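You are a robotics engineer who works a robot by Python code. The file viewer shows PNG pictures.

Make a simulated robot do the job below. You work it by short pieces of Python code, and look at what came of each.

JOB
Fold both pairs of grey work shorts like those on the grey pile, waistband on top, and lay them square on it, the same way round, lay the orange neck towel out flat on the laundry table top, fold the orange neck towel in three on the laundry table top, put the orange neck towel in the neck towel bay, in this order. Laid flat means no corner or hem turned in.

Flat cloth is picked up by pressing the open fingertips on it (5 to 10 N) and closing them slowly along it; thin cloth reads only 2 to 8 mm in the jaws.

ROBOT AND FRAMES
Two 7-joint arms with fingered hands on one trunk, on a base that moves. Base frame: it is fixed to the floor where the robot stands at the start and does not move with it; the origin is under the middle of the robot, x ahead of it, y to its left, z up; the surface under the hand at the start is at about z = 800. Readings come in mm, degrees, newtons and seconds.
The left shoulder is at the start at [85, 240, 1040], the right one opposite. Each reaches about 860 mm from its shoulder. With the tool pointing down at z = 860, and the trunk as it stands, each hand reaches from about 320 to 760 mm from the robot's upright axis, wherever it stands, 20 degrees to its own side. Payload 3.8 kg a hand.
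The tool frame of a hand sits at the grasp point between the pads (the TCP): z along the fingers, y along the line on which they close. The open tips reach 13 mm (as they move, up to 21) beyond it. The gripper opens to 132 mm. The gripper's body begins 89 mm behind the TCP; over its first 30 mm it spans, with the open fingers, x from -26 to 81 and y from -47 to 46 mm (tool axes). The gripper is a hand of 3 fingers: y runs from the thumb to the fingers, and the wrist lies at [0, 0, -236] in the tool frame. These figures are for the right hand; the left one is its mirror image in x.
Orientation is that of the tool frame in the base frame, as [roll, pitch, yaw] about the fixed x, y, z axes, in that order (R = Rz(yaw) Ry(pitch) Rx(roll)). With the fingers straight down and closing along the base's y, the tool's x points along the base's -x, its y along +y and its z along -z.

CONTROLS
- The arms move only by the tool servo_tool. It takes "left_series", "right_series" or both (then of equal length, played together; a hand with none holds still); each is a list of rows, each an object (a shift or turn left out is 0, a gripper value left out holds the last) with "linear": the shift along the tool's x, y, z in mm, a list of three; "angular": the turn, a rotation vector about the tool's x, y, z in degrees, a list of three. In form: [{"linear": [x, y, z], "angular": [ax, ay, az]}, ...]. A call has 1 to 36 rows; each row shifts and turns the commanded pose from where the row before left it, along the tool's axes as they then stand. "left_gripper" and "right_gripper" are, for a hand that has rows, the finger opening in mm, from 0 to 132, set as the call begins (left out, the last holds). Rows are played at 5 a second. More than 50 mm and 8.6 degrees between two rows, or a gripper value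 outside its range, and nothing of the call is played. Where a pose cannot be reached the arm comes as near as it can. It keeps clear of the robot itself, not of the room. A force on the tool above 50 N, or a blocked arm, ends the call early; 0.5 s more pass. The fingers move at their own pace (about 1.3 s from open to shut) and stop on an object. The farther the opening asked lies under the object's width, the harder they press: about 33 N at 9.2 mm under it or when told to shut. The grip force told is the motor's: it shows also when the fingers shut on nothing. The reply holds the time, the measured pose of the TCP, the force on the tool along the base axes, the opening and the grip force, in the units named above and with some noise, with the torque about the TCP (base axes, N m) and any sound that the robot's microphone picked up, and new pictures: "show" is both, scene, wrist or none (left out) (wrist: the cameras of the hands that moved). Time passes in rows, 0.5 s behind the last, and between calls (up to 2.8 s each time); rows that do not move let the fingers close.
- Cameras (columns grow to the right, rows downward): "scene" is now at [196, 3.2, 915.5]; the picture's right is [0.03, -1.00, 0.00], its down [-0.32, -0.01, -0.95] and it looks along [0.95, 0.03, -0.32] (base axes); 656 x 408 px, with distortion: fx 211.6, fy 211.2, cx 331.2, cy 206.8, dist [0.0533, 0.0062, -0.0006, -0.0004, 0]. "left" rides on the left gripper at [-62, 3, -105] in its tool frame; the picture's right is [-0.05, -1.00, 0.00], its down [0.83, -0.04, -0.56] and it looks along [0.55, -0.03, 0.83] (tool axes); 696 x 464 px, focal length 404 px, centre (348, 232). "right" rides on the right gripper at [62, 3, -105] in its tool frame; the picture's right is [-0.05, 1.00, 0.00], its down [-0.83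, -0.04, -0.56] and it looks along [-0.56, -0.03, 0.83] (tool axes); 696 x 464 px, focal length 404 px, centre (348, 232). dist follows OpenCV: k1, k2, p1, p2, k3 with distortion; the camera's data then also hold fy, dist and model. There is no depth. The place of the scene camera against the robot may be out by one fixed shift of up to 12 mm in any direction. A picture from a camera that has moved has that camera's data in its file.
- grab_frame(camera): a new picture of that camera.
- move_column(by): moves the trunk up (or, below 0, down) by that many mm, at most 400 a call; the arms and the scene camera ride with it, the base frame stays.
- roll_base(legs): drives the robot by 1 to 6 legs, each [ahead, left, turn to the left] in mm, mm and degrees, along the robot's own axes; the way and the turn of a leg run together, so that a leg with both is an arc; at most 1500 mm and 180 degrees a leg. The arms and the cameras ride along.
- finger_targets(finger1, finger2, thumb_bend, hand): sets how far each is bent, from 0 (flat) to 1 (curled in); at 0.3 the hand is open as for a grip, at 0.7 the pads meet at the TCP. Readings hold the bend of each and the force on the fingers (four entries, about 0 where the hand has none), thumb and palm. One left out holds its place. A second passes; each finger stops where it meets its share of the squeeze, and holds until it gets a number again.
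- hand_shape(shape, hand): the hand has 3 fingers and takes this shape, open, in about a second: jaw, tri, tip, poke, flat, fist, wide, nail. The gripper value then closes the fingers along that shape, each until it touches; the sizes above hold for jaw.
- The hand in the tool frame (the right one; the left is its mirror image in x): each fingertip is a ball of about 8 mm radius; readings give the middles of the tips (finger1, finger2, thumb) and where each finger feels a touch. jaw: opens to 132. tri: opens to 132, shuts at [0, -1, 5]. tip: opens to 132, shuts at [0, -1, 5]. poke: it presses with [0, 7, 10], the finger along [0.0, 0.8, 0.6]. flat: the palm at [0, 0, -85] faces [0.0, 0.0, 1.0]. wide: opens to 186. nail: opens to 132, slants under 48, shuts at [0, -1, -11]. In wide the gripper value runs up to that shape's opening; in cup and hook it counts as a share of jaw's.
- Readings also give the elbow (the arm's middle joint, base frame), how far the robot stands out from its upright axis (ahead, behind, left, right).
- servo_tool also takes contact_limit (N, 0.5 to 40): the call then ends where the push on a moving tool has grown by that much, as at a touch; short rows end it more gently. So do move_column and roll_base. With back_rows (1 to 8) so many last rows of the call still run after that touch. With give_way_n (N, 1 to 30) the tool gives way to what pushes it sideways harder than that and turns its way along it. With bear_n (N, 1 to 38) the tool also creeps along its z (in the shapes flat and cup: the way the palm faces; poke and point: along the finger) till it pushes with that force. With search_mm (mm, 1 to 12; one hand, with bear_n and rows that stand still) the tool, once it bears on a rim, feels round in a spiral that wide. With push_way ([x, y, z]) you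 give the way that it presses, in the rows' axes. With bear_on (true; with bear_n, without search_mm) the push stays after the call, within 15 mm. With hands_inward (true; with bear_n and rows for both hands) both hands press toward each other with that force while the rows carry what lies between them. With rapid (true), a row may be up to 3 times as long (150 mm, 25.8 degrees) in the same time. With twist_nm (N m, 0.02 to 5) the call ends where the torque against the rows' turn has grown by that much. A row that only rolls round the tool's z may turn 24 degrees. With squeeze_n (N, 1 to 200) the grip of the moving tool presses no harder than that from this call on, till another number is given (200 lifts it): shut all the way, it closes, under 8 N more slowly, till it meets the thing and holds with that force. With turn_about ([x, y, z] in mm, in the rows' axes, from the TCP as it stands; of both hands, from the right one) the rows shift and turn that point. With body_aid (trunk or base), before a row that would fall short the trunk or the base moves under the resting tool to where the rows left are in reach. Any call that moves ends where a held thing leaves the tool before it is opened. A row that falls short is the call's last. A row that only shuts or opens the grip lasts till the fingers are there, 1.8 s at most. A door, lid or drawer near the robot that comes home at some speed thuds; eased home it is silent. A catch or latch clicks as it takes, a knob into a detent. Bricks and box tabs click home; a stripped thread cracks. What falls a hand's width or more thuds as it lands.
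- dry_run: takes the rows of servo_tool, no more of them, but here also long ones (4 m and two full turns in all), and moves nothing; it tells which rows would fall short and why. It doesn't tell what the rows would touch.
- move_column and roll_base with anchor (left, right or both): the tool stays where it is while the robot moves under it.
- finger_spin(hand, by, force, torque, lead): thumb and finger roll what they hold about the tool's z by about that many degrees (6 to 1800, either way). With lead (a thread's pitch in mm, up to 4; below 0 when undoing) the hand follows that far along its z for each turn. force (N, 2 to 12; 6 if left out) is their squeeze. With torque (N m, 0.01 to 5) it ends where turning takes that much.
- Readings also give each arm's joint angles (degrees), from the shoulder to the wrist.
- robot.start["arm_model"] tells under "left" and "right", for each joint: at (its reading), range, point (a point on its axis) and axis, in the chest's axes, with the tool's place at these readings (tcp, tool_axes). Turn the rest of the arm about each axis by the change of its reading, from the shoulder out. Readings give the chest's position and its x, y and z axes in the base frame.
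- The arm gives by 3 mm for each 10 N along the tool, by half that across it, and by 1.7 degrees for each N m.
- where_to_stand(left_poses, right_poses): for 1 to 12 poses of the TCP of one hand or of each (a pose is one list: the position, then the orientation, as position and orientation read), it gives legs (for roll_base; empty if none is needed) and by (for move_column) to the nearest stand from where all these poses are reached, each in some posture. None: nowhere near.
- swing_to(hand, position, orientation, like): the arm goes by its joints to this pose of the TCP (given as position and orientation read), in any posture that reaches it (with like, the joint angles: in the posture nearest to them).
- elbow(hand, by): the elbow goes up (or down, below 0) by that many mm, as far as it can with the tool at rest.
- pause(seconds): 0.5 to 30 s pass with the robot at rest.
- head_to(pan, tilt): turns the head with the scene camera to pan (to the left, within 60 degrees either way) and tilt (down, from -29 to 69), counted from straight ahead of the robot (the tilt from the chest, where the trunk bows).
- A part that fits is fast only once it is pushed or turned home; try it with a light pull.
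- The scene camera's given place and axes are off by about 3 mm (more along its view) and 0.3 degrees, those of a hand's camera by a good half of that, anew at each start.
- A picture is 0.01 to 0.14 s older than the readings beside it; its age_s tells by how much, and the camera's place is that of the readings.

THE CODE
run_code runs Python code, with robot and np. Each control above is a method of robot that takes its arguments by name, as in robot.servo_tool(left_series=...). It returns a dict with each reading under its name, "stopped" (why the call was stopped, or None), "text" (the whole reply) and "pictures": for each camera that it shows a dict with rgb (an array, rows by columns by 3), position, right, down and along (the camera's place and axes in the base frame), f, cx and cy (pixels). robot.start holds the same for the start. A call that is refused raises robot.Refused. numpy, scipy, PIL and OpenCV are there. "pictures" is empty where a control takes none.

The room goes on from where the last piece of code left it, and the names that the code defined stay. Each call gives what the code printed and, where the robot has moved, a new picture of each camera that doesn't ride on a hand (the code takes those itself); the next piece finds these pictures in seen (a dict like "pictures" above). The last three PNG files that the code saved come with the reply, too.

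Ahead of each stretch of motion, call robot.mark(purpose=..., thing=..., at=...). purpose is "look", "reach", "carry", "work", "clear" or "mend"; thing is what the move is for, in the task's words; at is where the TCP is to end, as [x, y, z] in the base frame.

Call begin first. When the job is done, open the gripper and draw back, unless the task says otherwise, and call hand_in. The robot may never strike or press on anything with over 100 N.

Request:
begin()

```text
The code runs in /workdir/runs/start0.
time: 0.0
left_position: [183.4, 243.4, 1134.1]
left_orientation: [180.0, -0.1, -179.9]
left_ft_force: [0.3, -0.5, 0.1]
left_torque: [-0.02, 0.03, 0.06]
left_grip_width: 131.9
left_finger_force: 0.1
left_shape: jaw
left_bend: [0.3, 0.3, 0.3]
left_finger forces: [0.0, 0.0, 0.0, 0.0, 0.1, 0.0]
left_fingertips: [[-12.4, 73.9, 4.6], [11.0, 74.6, 4.5], [-0.6, -74.7, 3.7]]
left_joint angles: [61.9, 131.2, 32.2, 123.7, -17.0, 109.0, -23.7]
left_elbow: [65.9, 485.1, 1247.2]
right_position: [434.7, 54.2, 987.7]
right_orientation: [179.9, -0.1, -180.0]
right_ft_force: [-0.1, -0.2, 0.6]
right_torque: [-0.02, -0.02, 0.0]
right_grip_width: 131.8
right_finger_force: 0.1
right_shape: jaw
right_bend: [0.3, 0.3, 0.3]
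right_finger forces: [0.0, 0.0, 0.1, 0.1, 0.1, 0.0]
right_fingertips: [[12.3, 73.7, 5.0], [-11.8, 73.9, 5.6], [0.0, -74.9, 4.8]]
right_joint angles: [127.8, 32.3, -59.4, 91.3, 101.9, -107.3, 0.5]
right_elbow: [409.5, -227.3, 1130.5]
trunk travel left (down, up): [-350.0, 132.0]
robot x, y, heading: [1.2, -0.4, 0.1]
stands out: [494.0, 280.0, 561.0, 308.0]
chest position: [47.8, 0.3, 1049.0]
chest axes: [[0.874, 0.0, -0.4859], [0.0, 1.0, 0.0], [0.4859, 0.0, 0.874]]
head pan, tilt: [1.7, 18.4]
at 0 s; pictures: scene
```

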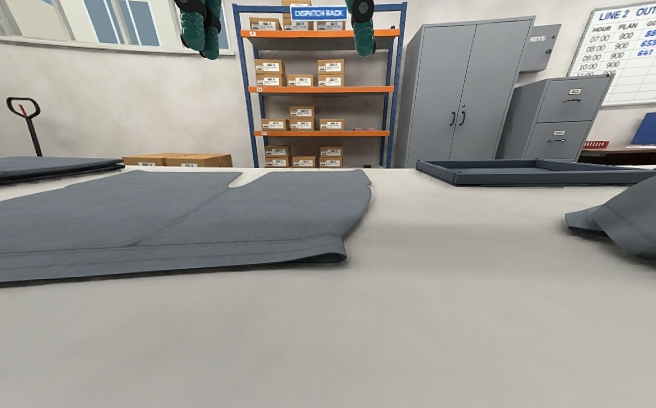

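```python
import json
for k,v in robot.start.items():
    if k=='pictures':
        for c,p in v.items(): print(c,{a:(b if a!='rgb' else b.shape) for a,b in p.items()})
    elif k!='text': print(k,v)
print([m for m in dir(robot) if not m.startswith('_')])
from PIL import Image
def save(p,name,s=1):
    im=Image.fromarray(p['rgb'] if isinstance(p,dict) else p)
    if s!=1: im=im.resize((int(im.width*s),int(im.height*s)),Image.LANCZOS)
    im.save(name)
r=robot.grab_frame(camera='left'); save(r['pictures']['left'],'l.png')
r=robot.grab_frame(camera='right'); save(r['pictures']['right'],'r.png')
r=robot.grab_frame(camera='scene'); save(r['pictures']['scene'],'s.png',2)
```

```text
stopped None
time 0.0
left_position [183.4, 243.4, 1134.1]
left_orientation [180.0, -0.1, -179.9]
left_ft_force [0.3, -0.5, 0.1]
left_torque [-0.02, 0.03, 0.06]
left_grip_width 131.9
left_finger_force 0.1
left_shape jaw
left_bend [0.3, 0.3, 0.3]
left_finger forces [0.0, 0.0, 0.0, 0.0, 0.1, 0.0]
left_fingertips [[-12.4, 73.9, 4.6], [11.0, 74.6, 4.5], [-0.6, -74.7, 3.7]]
left_joint angles [61.9, 131.2, 32.2, 123.7, -17.0, 109.0, -23.7]
left_elbow [65.9, 485.1, 1247.2]
right_position [434.7, 54.2, 987.7]
right_orientation [179.9, -0.1, -180.0]
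right_ft_force [-0.1, -0.2, 0.6]
right_torque [-0.02, -0.02, 0.0]
right_grip_width 131.8
right_finger_force 0.1
right_shape jaw
right_bend [0.3, 0.3, 0.3]
right_finger forces [0.0, 0.0, 0.1, 0.1, 0.1, 0.0]
right_fingertips [[12.3, 73.7, 5.0], [-11.8, 73.9, 5.6], [0.0, -74.9, 4.8]]
right_joint angles [127.8, 32.3, -59.4, 91.3, 101.9, -107.3, 0.5]
right_elbow [409.5, -227.3, 1130.5]
trunk travel left (down, up) [-350.0, 132.0]
robot x, y, heading [1.2, -0.4, 0.1]
stands out [494.0, 280.0, 561.0, 308.0]
chest position [47.8, 0.3, 1049.0]
chest axes [[0.874, 0.0, -0.4859], [0.0, 1.0, 0.0], [0.4859, 0.0, 0.874]]
head pan, tilt [1.7, 18.4]
scene {'position': array([196. ,   3.2, 915.5]), 'right': array([ 0.0302, -0.9995,  0.    ]), 'down': array([-0.3152, -0.0095, -0.949 ]), 'along': array([ 0.9485,  0.0286, -0.3153]), 'f': 211.6, 'cx': 331.2, 'cy': 206.8, 'fy': 211.2, 'dist': array([ 0.0533,  0.0062, -0.0006, -0.0004,  0.    ]), 'model': 'radial', 'age_s': 0.031, 'rgb': (408, 656, 3)}
right {'position': array([ 375.2,   55.9, 1094.5]), 'right': array([ 5.190e-02,  9.986e-01, -2.000e-04]), 'down': array([ 0.8302, -0.0431,  0.5559]), 'along': array([ 0.5552, -0.029 , -0.8312]), 'f': 404.1, 'cx': 348.0, 'cy': 232.0, 'age_s': 0.043, 'rgb': (464, 696, 3)}
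left {'position': array([ 244.1,  245.5, 1237.9]), 'right': array([ 0.0532, -0.9985,  0.0015]), 'down': array([-0.8308, -0.0434,  0.5549]), 'along': array([-0.554 , -0.0308, -0.8319]), 'f': 404.1, 'cx': 348.0, 'cy': 232.0, 'age_s': 0.047, 'rgb': (464, 696, 3)}
arm_model {'left': {'at': [61.86, 131.22, 32.24, 123.72, -16.96, 109.04, -23.73], 'range': [[-66.0, 170.0], [-23.0, 147.0], [-147.0, 147.0], [2.0, 144.0], [-164.0, 164.0], [-115.0, 115.0], [-172.0, 172.0]], 'point': [[20.0, 173.9, 0.0], [38.0, 239.7, 10.3], [3.3, 318.6, 54.1], [-78.7, 488.1, 182.1], [-71.5, 417.6, 252.3], [-36.3, 242.5, 347.5], [-9.6, 242.5, 299.4]], 'axis': [[0.0, -0.9553, -0.2955], [0.4716, -0.2606, 0.8424], [0.3591, -0.8158, -0.4534], [0.9328, 0.2977, 0.2032], [-0.1737, 0.8653, -0.4701], [0.8001, 0.4024, 0.4449], [-0.486, 0.0002, 0.874]], 'slides': [False, False, False, False, False, False, False], 'tcp': [78.5, 242.4, 140.9], 'tool_axes': [[-0.874, 0.0, -0.486], [0.0001, 1.0, -0.0001], [0.486, -0.0002, -0.874]]}, 'right': {'at': [127.84, 32.29, -59.41, 91.27, 101.92, -107.27, 0.52], 'range': [[-66.0, 170.0], [-23.0, 147.0], [-147.0, 147.0], [2.0, 144.0], [-164.0, 164.0], [-115.0, 115.0], [-172.0, 172.0]], 'point': [[20.0, -173.9, 0.0], [36.1, -233.2, 31.4], [109.9, -240.3, 93.6], [278.0, -228.8, 246.6], [285.9, -139.4, 290.2], [255.2, 53.8, 341.9], [282.0, 53.8, 293.8]], 'axis': [[0.0, -0.9553, 0.2955], [0.6134, -0.2334, -0.7545], [0.7625, -0.0739, 0.6428], [-0.6327, -0.2925, 0.717], [-0.1519, 0.9548, 0.2555], [0.8736, 0.0088, 0.4865], [0.4866, 0.0002, -0.8736]], 'slides': [False, False, False, False, False, False, False], 'tcp': [370.2, 53.8, 135.4], 'tool_axes': [[-0.8736, 0.0003, -0.4866], [0.0002, 1.0, 0.0003], [0.4866, 0.0002, -0.8736]]}}
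['Refused', 'start']
at 0 s; pictures: l.png, r.png, s.png
```

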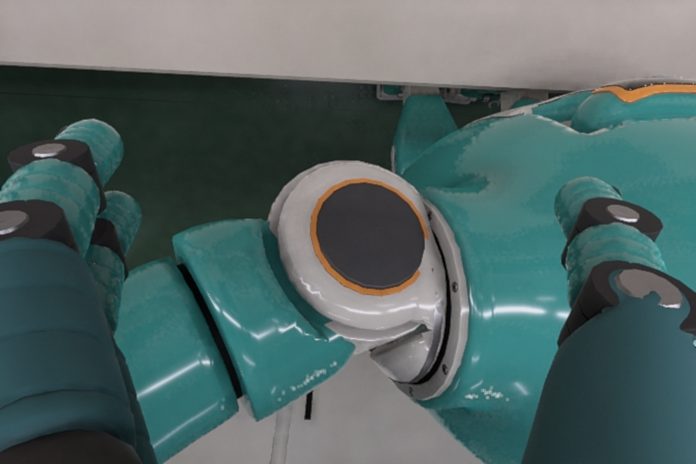

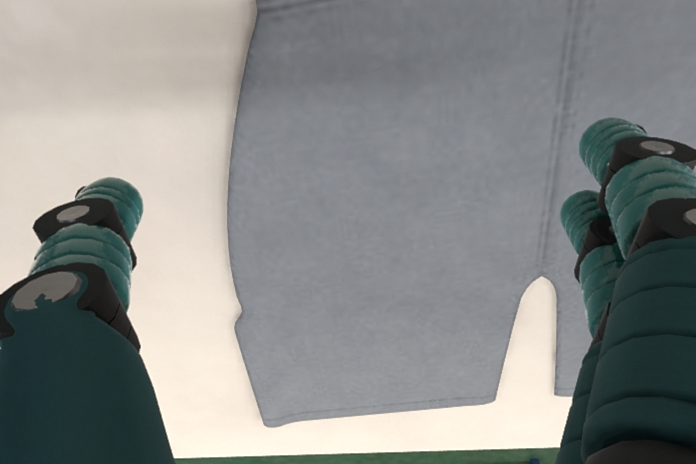

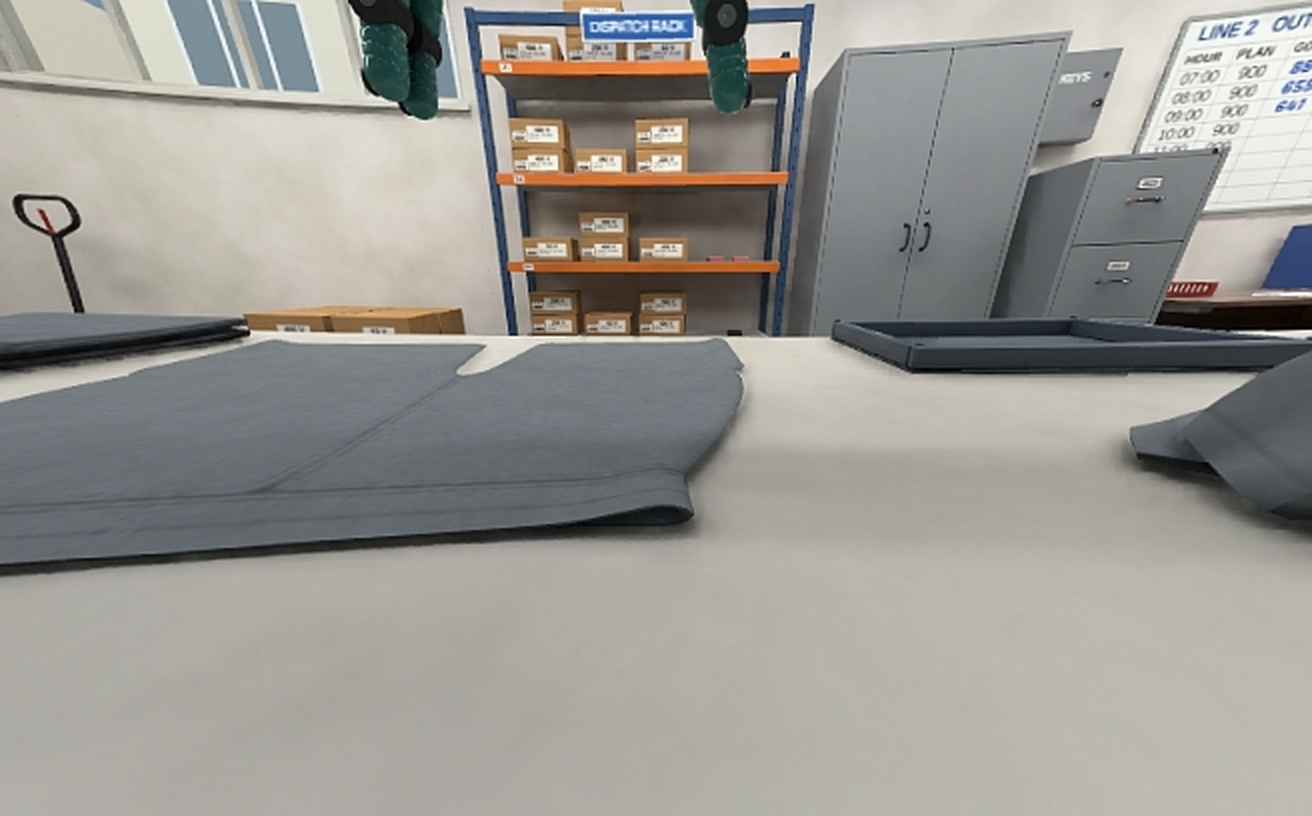

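```python
robot.mark(purpose="look", thing="the laundry table", at=[434.7,54.2,1119])
r=robot.move_column(by=132); print(r['text'])
r=robot.head_to(pan=45,tilt=25); pL=r['pictures']['scene']; save(pL,'a.png',2)
r=robot.head_to(pan=-45,tilt=25); pR=r['pictures']['scene']; save(pR,'b.png',2)
print({a:b for a,b in pR.items() if a!='rgb'})
```

```text
time: 2.2
left_position: [187.2, 243.2, 1264.3]
left_orientation: [179.9, -0.3, -180.0]
left_ft_force: [-0.1, 0.4, 0.4]
left_torque: [0.01, 0.0, -0.01]
left_grip_width: 131.9
left_finger_force: 0.1
left_shape: jaw
left_bend: [0.3, 0.3, 0.3]
left_finger forces: [0.0, 0.0, 0.1, 0.0, 0.0, 0.0]
left_fingertips: [[-12.4, 73.9, 4.6], [11.0, 74.6, 4.5], [-0.6, -74.7, 3.7]]
left_joint angles: [24.8, 136.1, 31.5, 119.6, -24.4, 99.9, -39.8]
left_elbow: [-8.7, 453.8, 1423.5]
right_position: [437.6, 54.1, 1116.9]
right_orientation: [180.0, -0.2, 180.0]
right_ft_force: [0.1, 0.5, -1.0]
right_torque: [-0.01, 0.01, 0.01]
right_grip_width: 131.8
right_finger_force: 0.0
right_shape: jaw
right_bend: [0.3, 0.3, 0.3]
right_finger forces: [0.0, 0.0, 0.0, 0.1, 0.0, 0.0]
right_fingertips: [[12.3, 73.7, 5.0], [-11.8, 73.9, 5.6], [0.0, -74.9, 4.8]]
right_joint angles: [100.9, 20.1, -50.4, 75.7, 88.8, -113.1, -13.2]
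right_elbow: [346.9, -204.8, 1238.2]
trunk travel left (down, up): [-482.0, 0.0]
robot x, y, heading: [1.3, -0.4, 0.1]
stands out: [482.0, 280.0, 534.0, 304.0]
chest position: [-16.5, -0.1, 1183.0]
chest axes: [[0.9925, -0.0001, -0.1222], [0.0001, 1.0, -0.0001], [0.1222, 0.0001, 0.9925]]
head pan, tilt: [1.7, 18.4]
{'position': array([ 181.2,  -72.6, 1071.4]), 'right': array([-0.7053, -0.7089,  0.    ]), 'down': array([-0.2995,  0.298 , -0.9064]), 'along': array([ 0.6425, -0.6392, -0.4225]), 'f': 211.6, 'cx': 331.2, 'cy': 206.8, 'fy': 211.2, 'dist': array([ 0.0533,  0.0062, -0.0006, -0.0004,  0.    ]), 'model': 'radial', 'age_s': 0.019}
at 6 s; pictures: scene, a.png, b.png
```

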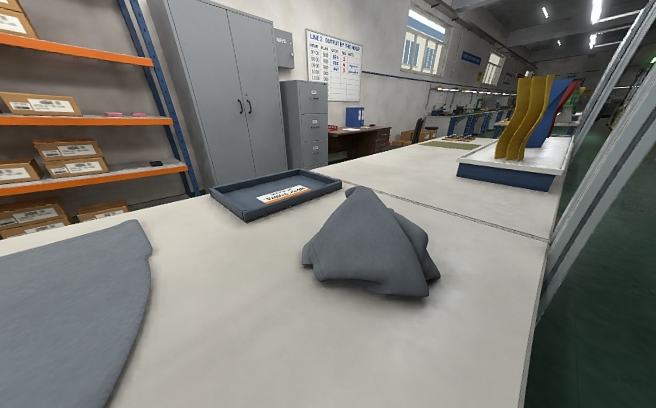

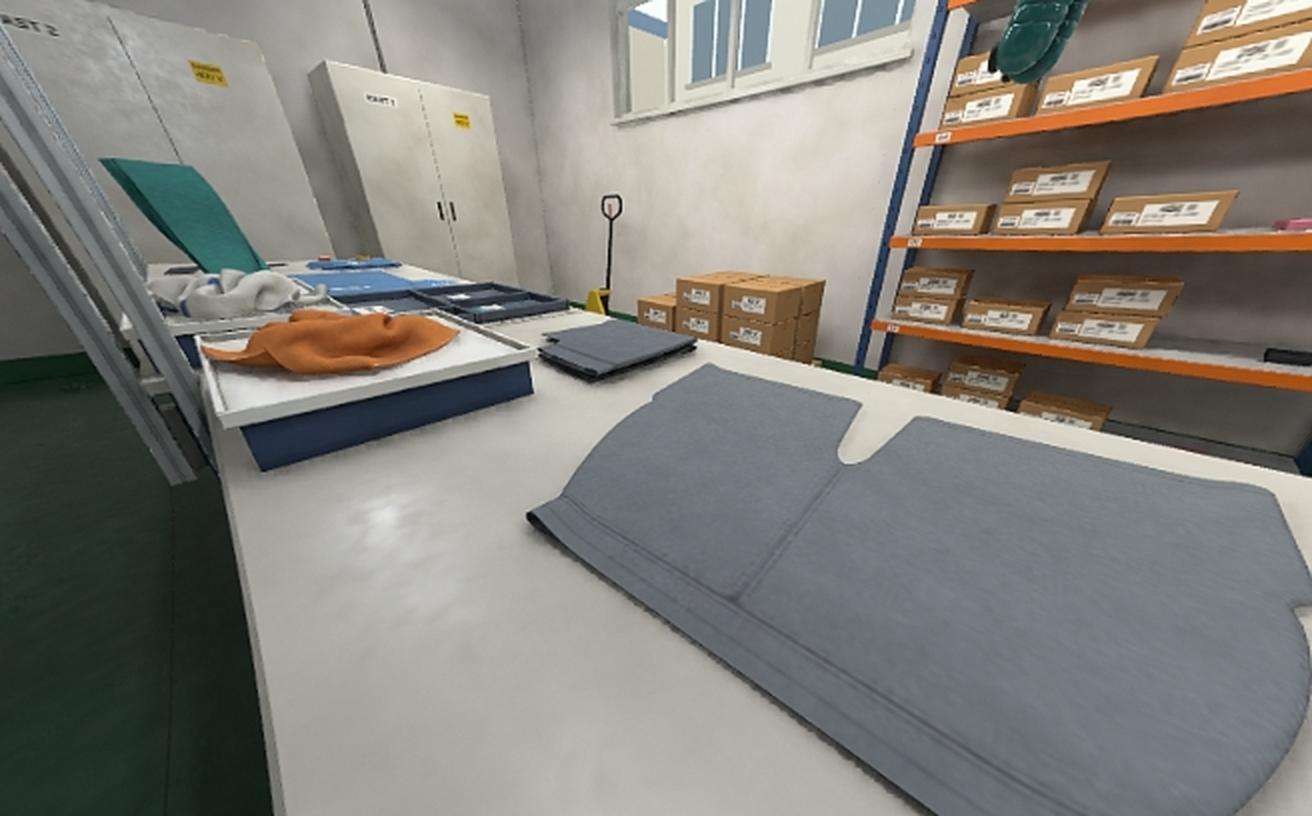

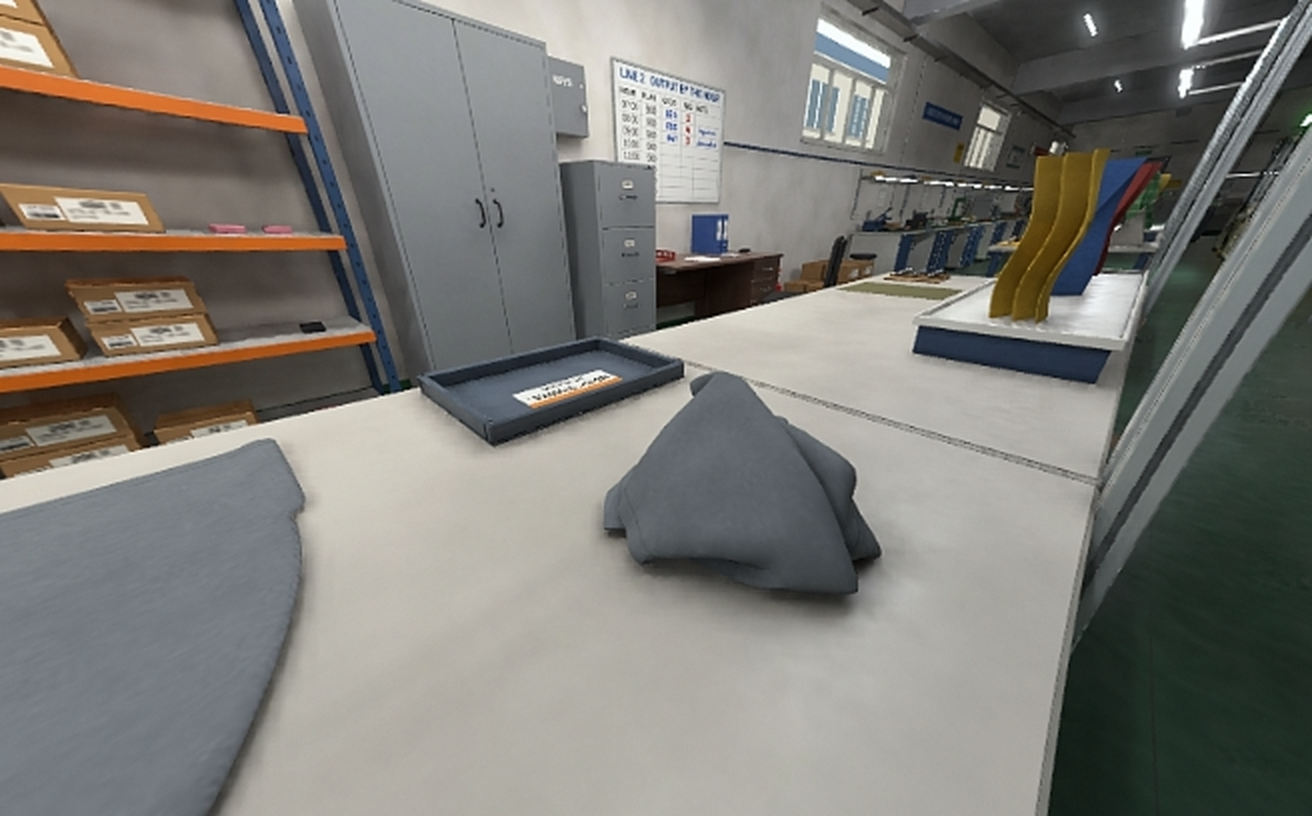

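```python
import cv2
from PIL import ImageDraw
from scipy.spatial.transform import Rotation as Rot
def proj(p,P):
    P=np.asarray(P,float); d=P-p['position']
    x=d@p['right']; y=d@p['down']; z=d@p['along']
    z=np.where(z<1e-3,1e-3,z)
    x=x/z;y=y/z
    if 'dist' in p and p['dist'] is not None:
        k1,k2,p1,p2,k3=p['dist']; r2=x*x+y*y
        f=1+k1*r2+k2*r2**2+k3*r2**3
        x,y=x*f+2*p1*x*y+p2*(r2+2*x*x), y*f+p1*(r2+2*y*y)+2*p2*x*y
    return np.stack([p['f']*x+p['cx'],p.get('fy',p['f'])*y+p['cy']],-1)
def ray(p,u,v):
    x=(u-p['cx'])/p['f']; y=(v-p['cy'])/p.get('fy',p['f'])
    if 'dist' in p and p['dist'] is not None:
        K=np.array([[p['f'],0,p['cx']],[0,p['fy'],p['cy']],[0,0,1]])
        q=cv2.undistortPointsIter(np.array([[[u,v]]],float),K,np.array(p['dist']),None,None,(3,100,1e-9))[0,0]; x,y=q
    d=p['along']+x*p['right']+y*p['down']
    return d/np.linalg.norm(d)
def hit(p,u,v,z=800):
    d=ray(p,u,v); t=(z-p['position'][2])/d[2]
    return p['position']+t*d
def tri(obs):
    A=np.zeros((3,3));b=np.zeros(3)
    for p,u,v in obs:
        d=ray(p,u,v);M=np.eye(3)-np.outer(d,d);A+=M;b+=M@p['position']
    X=np.linalg.solve(A,b)
    return X,[np.round(proj(p,X)-[u,v],1) for p,u,v in obs]
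def top(p,x0,x1,y0,y1,z=800,s=1.0,name=None,grid=100,gain=1,pts=None):
    # picture: up=+x, left=+y
    xs=x1-np.arange(int((x1-x0)*s))/s; ys=y1-np.arange(int((y1-y0)*s))/s
    X,Y=np.meshgrid(xs,ys,indexing='ij')
    uv=proj(p,np.stack([X,Y,np.full_like(X,z)],-1)).astype(np.float32)
    im=cv2.remap(p['rgb'],uv[...,0],uv[...,1],cv2.INTER_CUBIC)
    if gain!=1: im=np.clip(im.astype(float)*gain,0,255).astype(np.uint8)
    if name:
        I=Image.fromarray(im);D=ImageDraw.Draw(I,'RGBA')
        if grid:
            for x in range(int(np.ceil(x0/grid))*grid,int(x1)+1,grid):
                D.line([(0,(x1-x)*s),(I.width,(x1-x)*s)],fill=(255,255,0,70));D.text((2,(x1-x)*s),str(x),fill=(255,0,0,255))
            for y in range(int(np.ceil(y0/grid))*grid,int(y1)+1,grid):
                D.line([((y1-y)*s,0),((y1-y)*s,I.height)],fill=(255,255,0,70));D.text(((y1-y)*s+2,2),str(y),fill=(255,0,0,255))
        if pts is not None:
            for q in pts:
                u,v=(y1-q[1])*s,(x1-q[0])*s; D.ellipse([u-3,v-3,u+3,v+3],outline=(255,0,0,255))
        I.save(name)
    return im
def crop(p,u0,v0,u1,v1,s,name,gain=1):
    a=p['rgb'][v0:v1,u0:u1]
    if gain!=1: a=np.clip(a.astype(float)*gain,0,255).astype(np.uint8)
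    Image.fromarray(a).resize((int((u1-u0)*s),int((v1-v0)*s)),Image.BICUBIC).save(name)
top(pL,100,1100,-200,1700,s=0.8,name='a.png')
top(pR,100,1100,-1200,300,s=0.8,name='b.png')
crop(pL,180,130,360,210,7,'c.png',1.4)
```

```text
at 6 s; pictures: a.png, b.png, c.png
```

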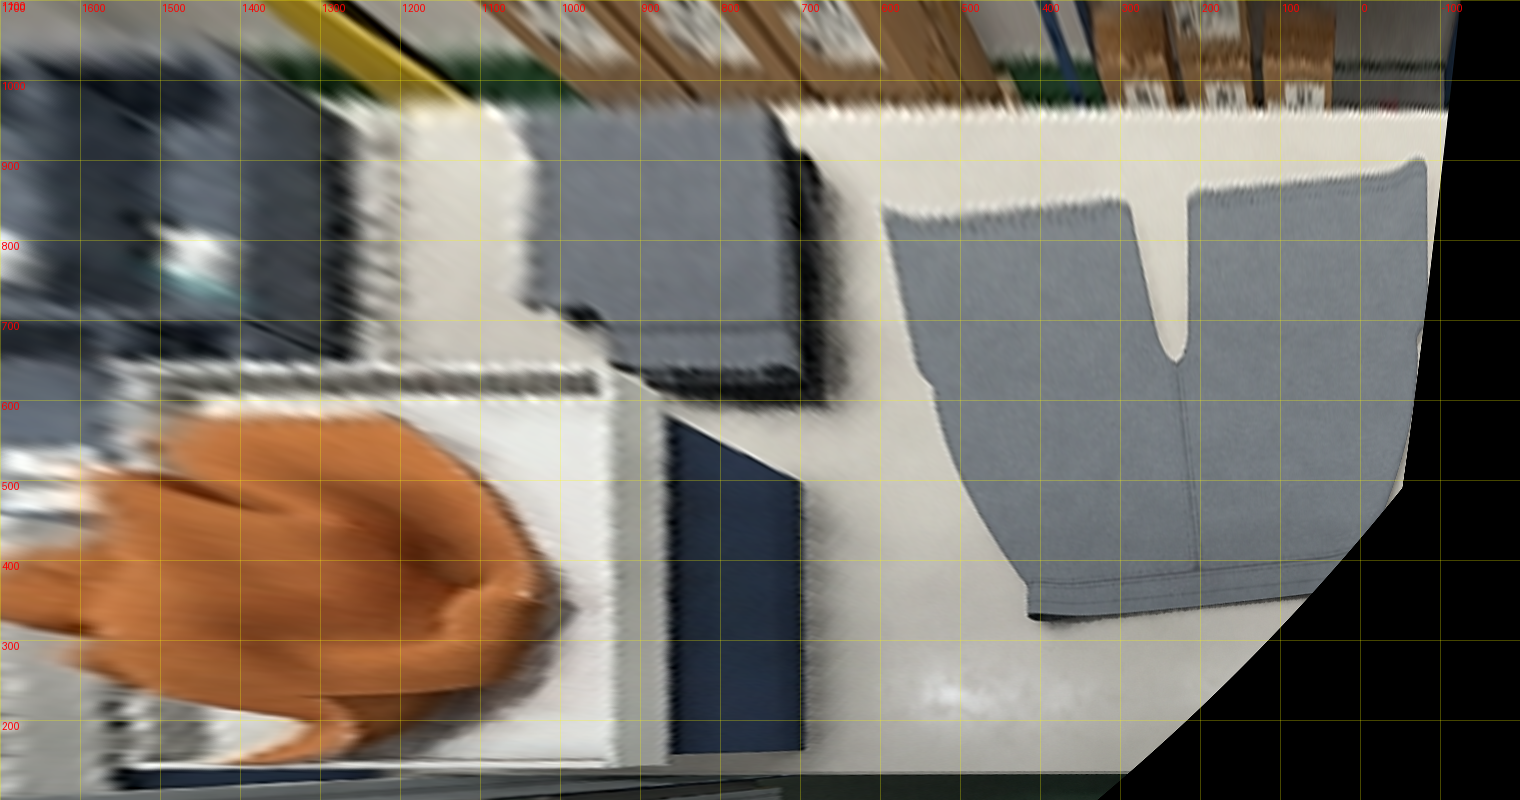

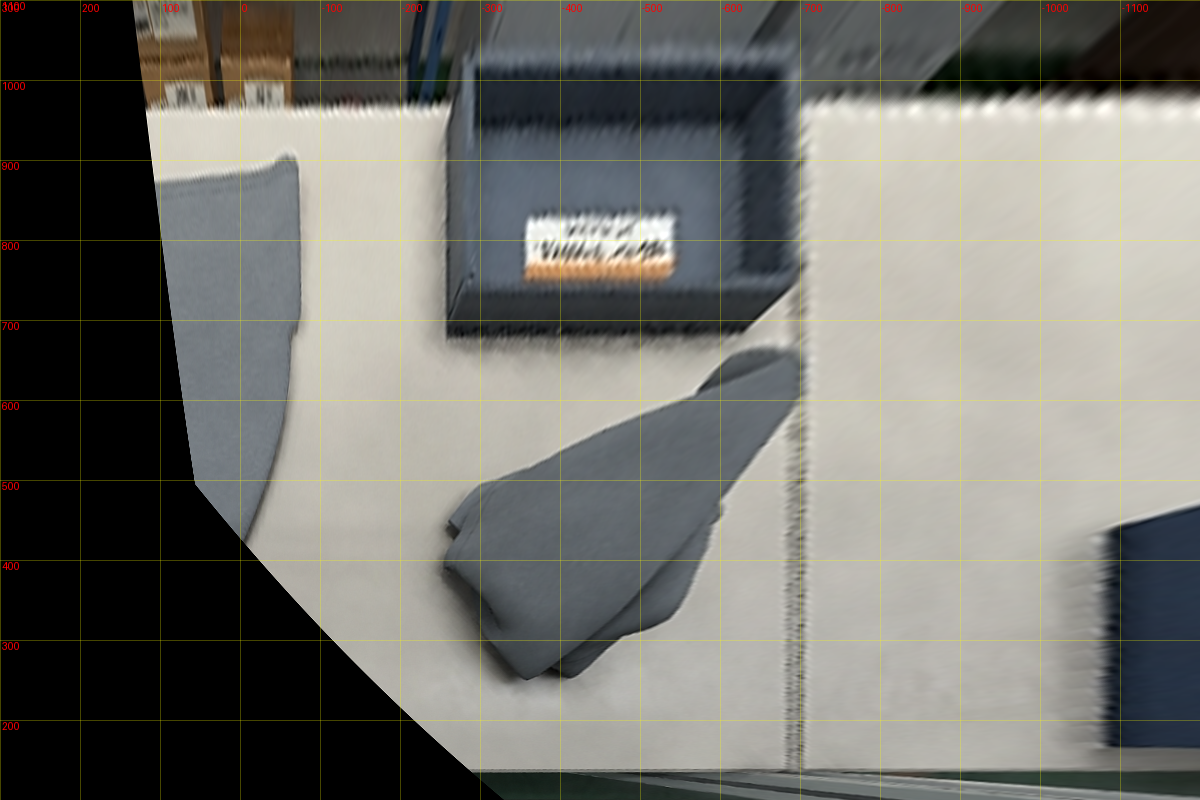

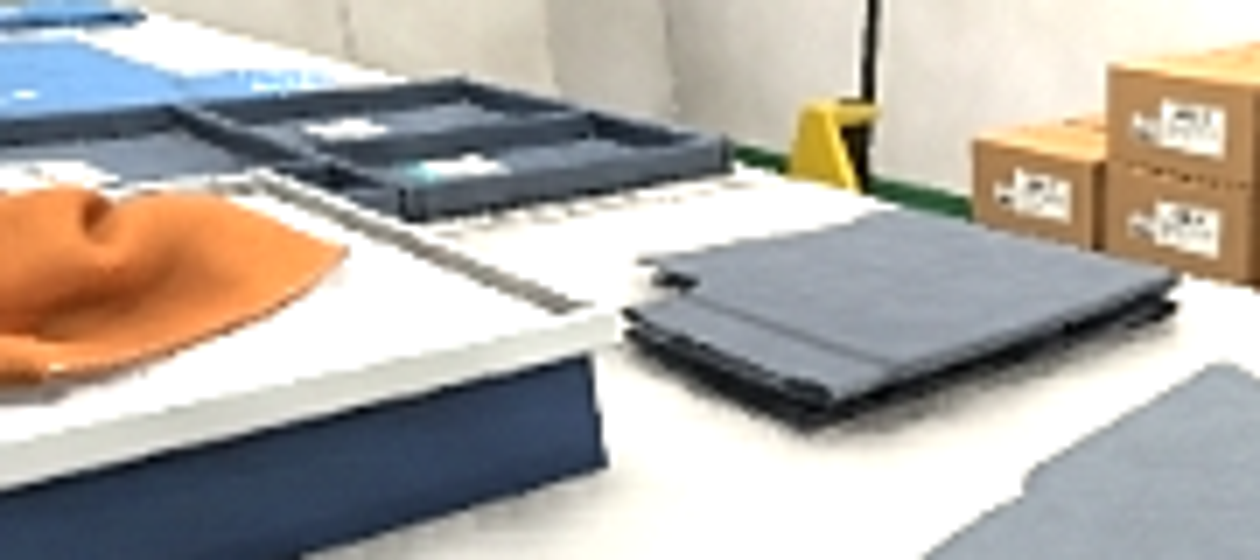

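```python
r=robot.grab_frame(camera='right'); p1=r['pictures']['right']; save(p1,'r.png',1.5)
print(r['text'])
r=robot.grab_frame(camera='left'); save(r['pictures']['left'],'l.png')
crop(pR,200,160,350,230,8,'c.png',1.2)
```

```text
taken
at 6 s; pictures: r.png, l.png, c.png
```

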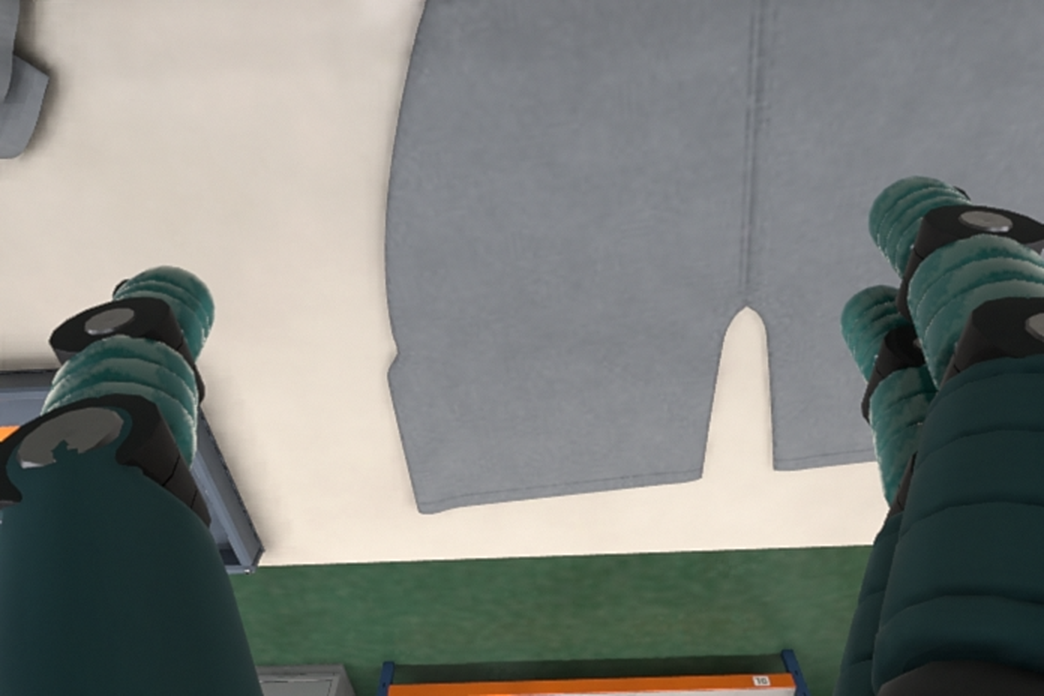

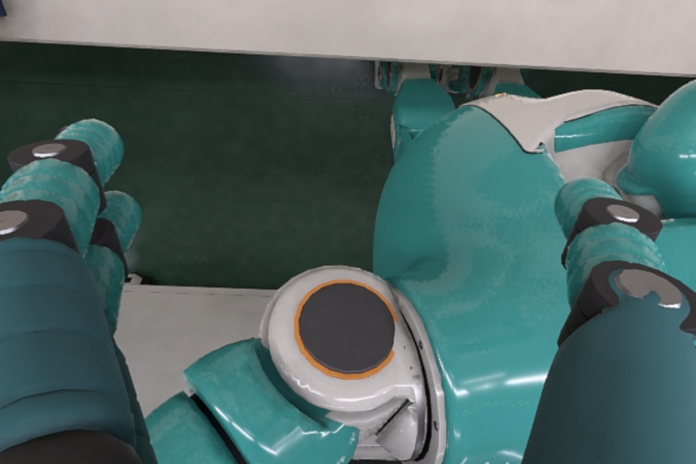

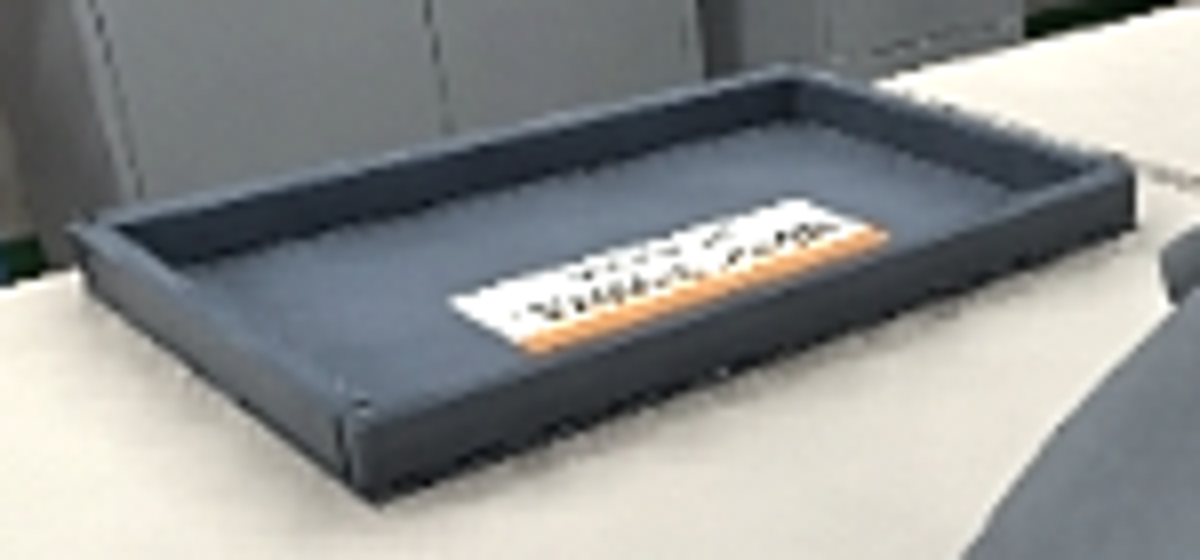

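```python
pl=robot.grab_frame(camera='left')['pictures']['left']
print({a:b for a,b in pl.items() if a!='rgb'})
for uv in [(130,286),(270,290),(140,278),(200,48),(600,70),(378,88)]:
    print(uv,hit(pl,*uv,800).round(),hit(pl,*uv,0).round())
pl0=robot.start['pictures']['left']
for uv in [(330,400),(420,405),(280,430)]: print(uv,hit(pl0,*uv,800).round())
for uv in [(545,243),(537,320),(600,150),(650,40),(656,130),(590,150),(630,40)]: print('R',uv,ray(pR,*uv).round(3))
for uv in [(95,240),(85,240),(0,20),(0,150),(100,190)]: print('L',uv,ray(pL,*uv).round(3))
print(pL['position'])
AM=robot.start['arm_model']
def fk_chest(side,q):
    m=AM[side]; T=np.eye(4); pts=[]
    for i in range(7):
        a=np.array(m['axis'][i]);a=a/np.linalg.norm(a);p=np.array(m['point'][i])
        pts.append(T[:3,:3]@p+T[:3,3])
        R=Rot.from_rotvec(a*np.radians(q[i]-m['at'][i])).as_matrix()
        A=np.eye(4);A[:3,:3]=R;A[:3,3]=p-R@p
        T=T@A
    return T[:3,:3]@np.array(m['tcp'])+T[:3,3], T[:3,:3]@np.array(m['tool_axes']).T, np.array(pts)
def fk(side,q,cp,ca):
    C=np.array(ca).T; p,R,pts=fk_chest(side,q)
    return C@p+cp, C@R, pts@C.T+cp
s=robot.start
for side in ('left','right'):
    p,R,pts=fk(side,s[side+'_joint angles'],np.array(s['chest position']),s['chest axes']); print(p.round(),R.round(2),pts.round())
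p,R,pts=fk('left',[24.8, 136.1, 31.5, 119.6, -24.4, 99.9, -39.8],np.array([-16.5, -0.1, 1183.0]),[[0.9925, -0.0001, -0.1222], [0.0001, 1.0, -0.0001], [0.1222, 0.0001, 0.9925]]);print(p,R.round(2),pts.round())
for P in ([850,-50,805,180,0,180],[800,0,805,180,0,180],[750,0,805,180,0,180],[700,0,805,180,0,180],[850,-50,805,180,30,180],[850,-50,805,180,-30,180]):
    try:
        r=robot.where_to_stand(right_poses=[P]); print(P,r['text'])
    except Exception as e: print(e)
```

```text
{'position': array([ 245.3,  245.7, 1369.7]), 'right': array([ 0.0519, -0.9987, -0.001 ]), 'down': array([-0.8307, -0.0438,  0.555 ]), 'along': array([-0.5544, -0.0278, -0.8318]), 'f': 404.1, 'cx': 348.0, 'cy': 232.0, 'age_s': 0.035}
(130, 286) [-276.  626.  800.] [-1009.  1160.     0.]
(270, 290) [-273.  366.  800.] [-1000.   535.     0.]
(140, 278) [-256.  603.  800.] [-960. 1104.    0.]
(200, 48) [143. 434. 800.] [ -1. 698.   0.]
(600, 70) [143. -96. 800.] [  -0. -576.    0.]
(378, 88) [104. 198. 800.] [-93. 131.   0.]
(330, 400) [-413.  242.  800.]
(420, 405) [-419.   78.  800.]
(280, 430) [-514.  336.  800.]
R (545, 243) [-0.059 -0.911 -0.409]
R (537, 320) [-0.106 -0.787 -0.608]
R (600, 150) [-0.069 -0.989 -0.128]
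R (650, 40) [-0.044 -0.993  0.112]
R (656, 130) [-0.129 -0.989 -0.076]
R (590, 150) [-0.053 -0.99  -0.129]
R (630, 40) [-0.016 -0.993  0.119]
L (95, 240) [-0.097  0.919 -0.383]
L (85, 240) [-0.114  0.92  -0.375]
L (0, 20) [-0.045  0.989  0.144]
L (0, 150) [-0.154  0.981 -0.121]
L (100, 190) [-0.043  0.968 -0.248]
[ 181.1   72.8 1071.4]
[ 185.  243. 1134.] [[-1. -0.  0.]
 [-0.  1. -0.]
 [-0. -0. -1.]] [[  65.  174. 1039.]
 [  86.  240. 1040.]
 [  77.  319. 1095.]
 [  67.  488. 1246.]
 [ 108.  418. 1304.]
 [ 185.  243. 1370.]
 [ 185.  243. 1315.]]
[437.  54. 987.] [[-1. -0.  0.]
 [-0.  1. -0.]
 [-0. -0. -1.]] [[  65. -174. 1039.]
 [  95. -233. 1059.]
 [ 189. -240. 1077.]
 [ 411. -229. 1129.]
 [ 439. -139. 1163.]
 [ 437.   54. 1224.]
 [ 437.   54. 1169.]]
[ 186.444929    242.63302199 1263.27199733] [[-1.    0.   -0.01]
 [ 0.    1.    0.  ]
 [ 0.01  0.   -1.  ]] [[ 3.000e+00  1.740e+02  1.181e+03]
 [ 1.200e+01  2.420e+02  1.181e+03]
 [ 1.000e+00  3.110e+02  1.249e+03]
 [-7.000e+00  4.560e+02  1.424e+03]
 [ 6.000e+01  3.950e+02  1.466e+03]
 [ 1.880e+02  2.420e+02  1.500e+03]
 [ 1.880e+02  2.420e+02  1.445e+03]]
[850, -50, 805, 180, 0, 180] legs: [[1125.0, 0.0, 0.0]]
by: 0.0
[800, 0, 805, 180, 0, 180] legs: [[0.0, 0.0, 60.0]]
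by: -100.0
[750, 0, 805, 180, 0, 180] legs: [[0.0, 0.0, 60.0]]
by: -100.0
[700, 0, 805, 180, 0, 180] legs: [[0.0, 0.0, 60.0]]
by: -100.0
[850, -50, 805, 180, 30, 180] legs: [[0.0, 0.0, 60.0]]
by: -100.0
[850, -50, 805, 180, -30, 180] legs: [[1125.0, 300.0, 0.0]]
by: 0.0
at 6 s; pictures: scene
```

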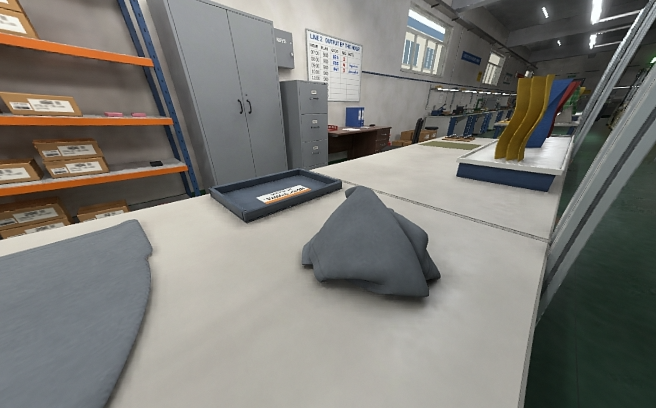

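```python
for P in ([700,-240,805,180,0,180],[720,-240,805,180,0,180],[740,-240,805,180,0,180],[770,-240,805,180,0,180],[800,-240,805,180,0,180],[850,-240,830,180,45,180],[870,-240,830,180,45,180],[900,-240,830,180,45,180],[930,-240,830,180,45,180]):
    r=robot.where_to_stand(right_poses=[P]); print(P,r['text'].replace('\n',' '))
print(Rot.from_euler('xyz',[180,45,180],degrees=True).as_matrix().round(2))
r=robot.dry_run(right_series=[{"linear":[-320,-294,312]}]); print(r['text'])
r=robot.dry_run(right_series=[{"linear":[-300,-294,312]}]); print(r['text'])
r=robot.dry_run(right_series=[{"linear":[-360,-294,312]}]); print(r['text'])
r=robot.dry_run(left_series=[{"linear":[-200,0,100],"angular":[0,0,90]}]); print(r['text']); print(r.keys())
```

```text
[700, -240, 805, 180, 0, 180] legs: [[0.0, 0.0, 30.0]] by: -100.0
[720, -240, 805, 180, 0, 180] legs: [[0.0, -75.0, 0.0], [0.0, 0.0, 60.0]] by: -100.0
[740, -240, 805, 180, 0, 180] legs: [[0.0, -150.0, 0.0], [0.0, 0.0, 60.0]] by: -100.0
[770, -240, 805, 180, 0, 180] legs: [[0.0, -150.0, 0.0], [0.0, 0.0, 60.0]] by: -100.0
[800, -240, 805, 180, 0, 180] legs: [[1125.0, 0.0, 0.0]] by: 0.0
[850, -240, 830, 180, 45, 180] legs: [[0.0, 0.0, 30.0]] by: -100.0
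[870, -240, 830, 180, 45, 180] legs: [[0.0, 0.0, 30.0]] by: -100.0
[900, -240, 830, 180, 45, 180] legs: [[0.0, -150.0, 0.0], [0.0, 0.0, 60.0]] by: -100.0
[930, -240, 830, 180, 45, 180] legs: [[0.0, -150.0, 0.0], [0.0, 0.0, 60.0]] by: -100.0
[[-0.71  0.    0.71]
 [ 0.    1.    0.  ]
 [-0.71  0.   -0.71]]
right hand would fall short: row 1 (row 1: the arm is stretched; short by 195.0 mm and 0.0 degrees; no clear posture reaches the last pose from here; it does with the base 100.0 mm ahead and 0.0 to the left and the trunk moved by -150.0; with body_aid the robot looks for a place from which the rows are in reach)
right fingertips at the last pose, as now bent (base frame): [[744.0, -166.0, 802.0], [768.0, -166.0, 802.0], [756.0, -315.0, 803.0]]
right hand would fall short: row 1 (row 1: the arm is stretched; short by 167.0 mm and 0.0 degrees; no clear posture reaches the last pose from here; it does with the base 100.0 mm ahead and 0.0 to the left and the trunk moved by -150.0; with body_aid the robot looks for a place from which the rows are in reach)
right fingertips at the last pose, as now bent (base frame): [[724.0, -166.0, 802.0], [748.0, -166.0, 802.0], [736.0, -315.0, 803.0]]
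right hand would fall short: row 1 (row 1: the arm is stretched; short by 250.0 mm and 0.0 degrees; no clear posture reaches the last pose from here; it does with the base 200.0 mm ahead and 0.0 to the left and the trunk moved by -150.0; with body_aid the robot looks for a place from which the rows are in reach)
right fingertips at the last pose, as now bent (base frame): [[784.0, -166.0, 802.0], [808.0, -166.0, 802.0], [796.0, -315.0, 803.0]]
every row is in reach
left fingertips at the last pose, as now bent (base frame): [[458.0, 230.0, 1161.0], [458.0, 254.0, 1161.0], [309.0, 242.0, 1162.0]]
dict_keys(['stopped', 'text', 'every row is in reach', 'left fingertips at the last pose, as now bent (base frame)', 'pictures'])
at 6 s; pictures: scene
```

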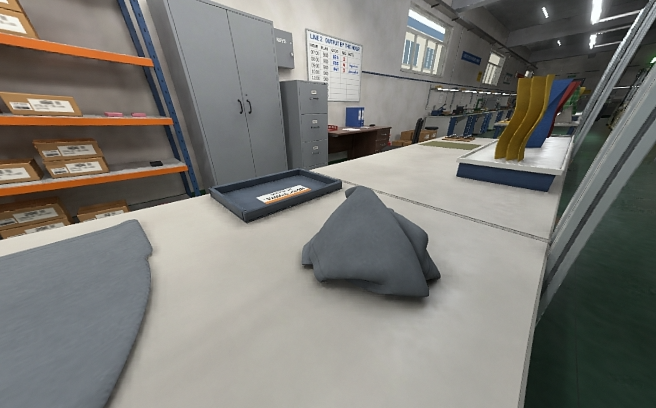

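```python
from scipy.interpolate import PchipInterpolator, CubicSpline
from scipy.spatial.transform import Slerp
ST={}
def upd(r):
    for k,v in r.items():
        if k not in('pictures','text'): ST[k]=v
    return r
upd(robot.start)
upd({'left_position':[187.2,243.2,1264.3],'left_orientation':[179.9,-0.3,-180.0],'right_position':[437.6,54.1,1116.9],'right_orientation':[180.0,-0.2,180.0]})
def E(r,p,y): return Rot.from_euler('xyz',[r,p,y],degrees=True)
def Rz(a): return Rot.from_euler('z',a,degrees=True)
def Ry(a): return Rot.from_euler('y',a,degrees=True)
def Rx(a): return Rot.from_euler('x',a,degrees=True)
def ori(yaw=180,tilt=0,az=0):
    # tool down with that yaw, then the fingers are tilted by 'tilt' towards azimuth az
    ax=np.array([np.sin(np.radians(az)),-np.cos(np.radians(az)),0])
    return Rot.from_rotvec(ax*np.radians(tilt))*E(180,0,yaw)
def pose(side): return np.array(ST[side+'_position'],float),E(*ST[side+'_orientation'])
def plan(keys,v=40,w=7.5,start=None,n=None,ease=True):
    # keys: {side:[(pos,R),...]} same count; returns {side:[(pos,R)]} absolute samples incl. start
    sides=list(keys); K=len(keys[sides[0]]); P={};Q={}
    for s in sides:
        p0,R0=(start or {}).get(s) or pose(s)
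        P[s]=[np.array(p0,float)];Q[s]=[R0]
        for p,R in keys[s]:
            P[s].append(P[s][-1] if p is None else np.array(p,float));Q[s].append(Q[s][-1] if R is None else R)
    seg=[max(max(np.linalg.norm(P[s][i+1]-P[s][i])/v,np.degrees((Q[s][i].inv()*Q[s][i+1]).magnitude())/w) for s in sides)+1e-3 for i in range(K)]
    t=np.r_[0,np.cumsum(seg)]
    tt=np.linspace(0,t[-1],600)
    fp={s:PchipInterpolator(t,np.array(P[s])) for s in sides}; fq={s:Slerp(t,Rot.concatenate(Q[s])) for s in sides}
    c=np.zeros(599)
    for s in sides:
        pp=fp[s](tt);qq=fq[s](tt)
        c=np.maximum(c,np.maximum(np.linalg.norm(np.diff(pp,axis=0),axis=1)/v,np.degrees((qq[:-1].inv()*qq[1:]).magnitude())/w))
    L=np.r_[0,np.cumsum(c+1e-9)]
    N=n or max(1,int(np.ceil(L[-1]+(1.4 if ease and L[-1]>1.5 else 0))))
    ww=np.ones(N)
    if ease and N>=4: ww[0]=ww[-1]=0.5; ww[1]=ww[-2]=0.8
    u=np.r_[0,np.cumsum(ww)]/ww.sum()*L[-1]
    ts=np.clip(np.interp(u,L,tt),0,t[-1])
    return {s:[(fp[s](x),fq[s](x)) for x in ts] for s in sides}
def rows(sm):
    return [{"linear":[float(x) for x in R0.inv().apply(p1-p0)],"angular":[float(x) for x in np.degrees((R0.inv()*R1).as_rotvec())]} for (p0,R0),(p1,R1) in zip(sm[:-1],sm[1:])]
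def brief(r):
    print('t',r.get('time'),'stopped',r['stopped'],'base',r.get('robot x, y, heading'),'chest',r.get('chest position'))
    for s in('left','right'):
        print(' ',s,r[s+'_position'],r[s+'_orientation'],'F',r[s+'_ft_force'],'w',r[s+'_grip_width'],'g',r[s+'_finger_force'],'q',r[s+'_joint angles'],'elb',r[s+'_elbow'])
    ex=[l for l in r['text'].split('\n') if not l.startswith(('left_','right_','time','trunk travel','robot x','stands out','chest','head pan'))]
    if ex: print('  ',ex)
def dry(keys,**k):
    sm=plan(keys,**k); a={s+'_series':rows(sm[s]) for s in sm}
    n=len(next(iter(a.values())))
    if n>36:
        sm=plan(keys,**{**k,'n':36}); a={s+'_series':rows(sm[s]) for s in sm}
    r=robot.dry_run(**a); print(n,'rows;',r['text']); return r
def go(keys,v=40,w=7.5,n=None,ease=True,hold=0,quiet=False,start=None,**kw):
    sm=plan(keys,v=v,w=w,n=n,ease=ease,start=start); a={s:rows(sm[s])+[{"linear":[0,0,0]}]*hold for s in sm}
    N=len(next(iter(a.values()))); 
    for i in range(0,N,36):
        r=upd(robot.servo_tool(**{s+'_series':a[s][i:i+36] for s in a},**kw))
        if r['stopped']: break
    if not quiet: brief(r)
    return r
def pic(c,name=None,s=1):
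    p=robot.grab_frame(camera=c)['pictures'][c]
    if name: save(p,name,s)
    return p
dry({'left':[([560,680,1120],ori(180+38,58,38))]})
```

```text
17 rows; every row is in reach
left fingertips at the last pose, as now bent (base frame): [[520.0, 744.0, 1130.0], [510.0, 736.0, 1109.0], [606.0, 622.0, 1121.0]]
at 6 s; pictures: scene
```

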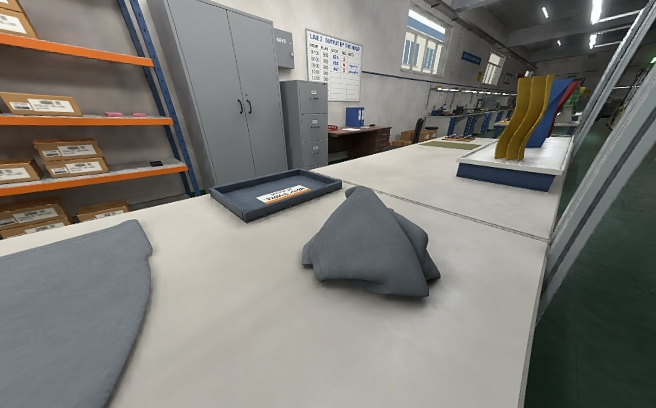

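```python
robot.mark(purpose="look", thing="the grey pile", at=[600,700,1110])
r=go({'left':[([600,700,1110],ori(180+38,60,38))]})
pp1=pic('left','l.png',1.8)
top(pp1,500,1000,550,1150,z=822,s=2,name='a.png',gain=1.2,grid=50)
```

```text
t 9.8 stopped None base [1.2, -0.4, 0.1] chest [-18.5, 0.1, 1184.1]
  left [598.4, 697.3, 1112.3] [-179.8, 60.1, -141.8] F [-0.7, 0.9, -0.9] w 131.9 g 0.1 q [43.5, 76.9, -14.8, 72.2, -141.3, 58.1, -47.8] elb [147.7, 533.3, 1152.9]
  right [436.7, 53.9, 1118.5] [-180.0, 0.2, 180.0] F [-0.1, -1.0, 0.1] w 131.8 g 0.0 q [101.0, 20.2, -50.4, 75.8, 88.7, -113.0, -13.2] elb [346.4, -202.0, 1240.1]
   ["left joints allow a turn about the tool's z of: [140.0, -240.0]"]
at 10 s; pictures: scene, l.png, a.png
```

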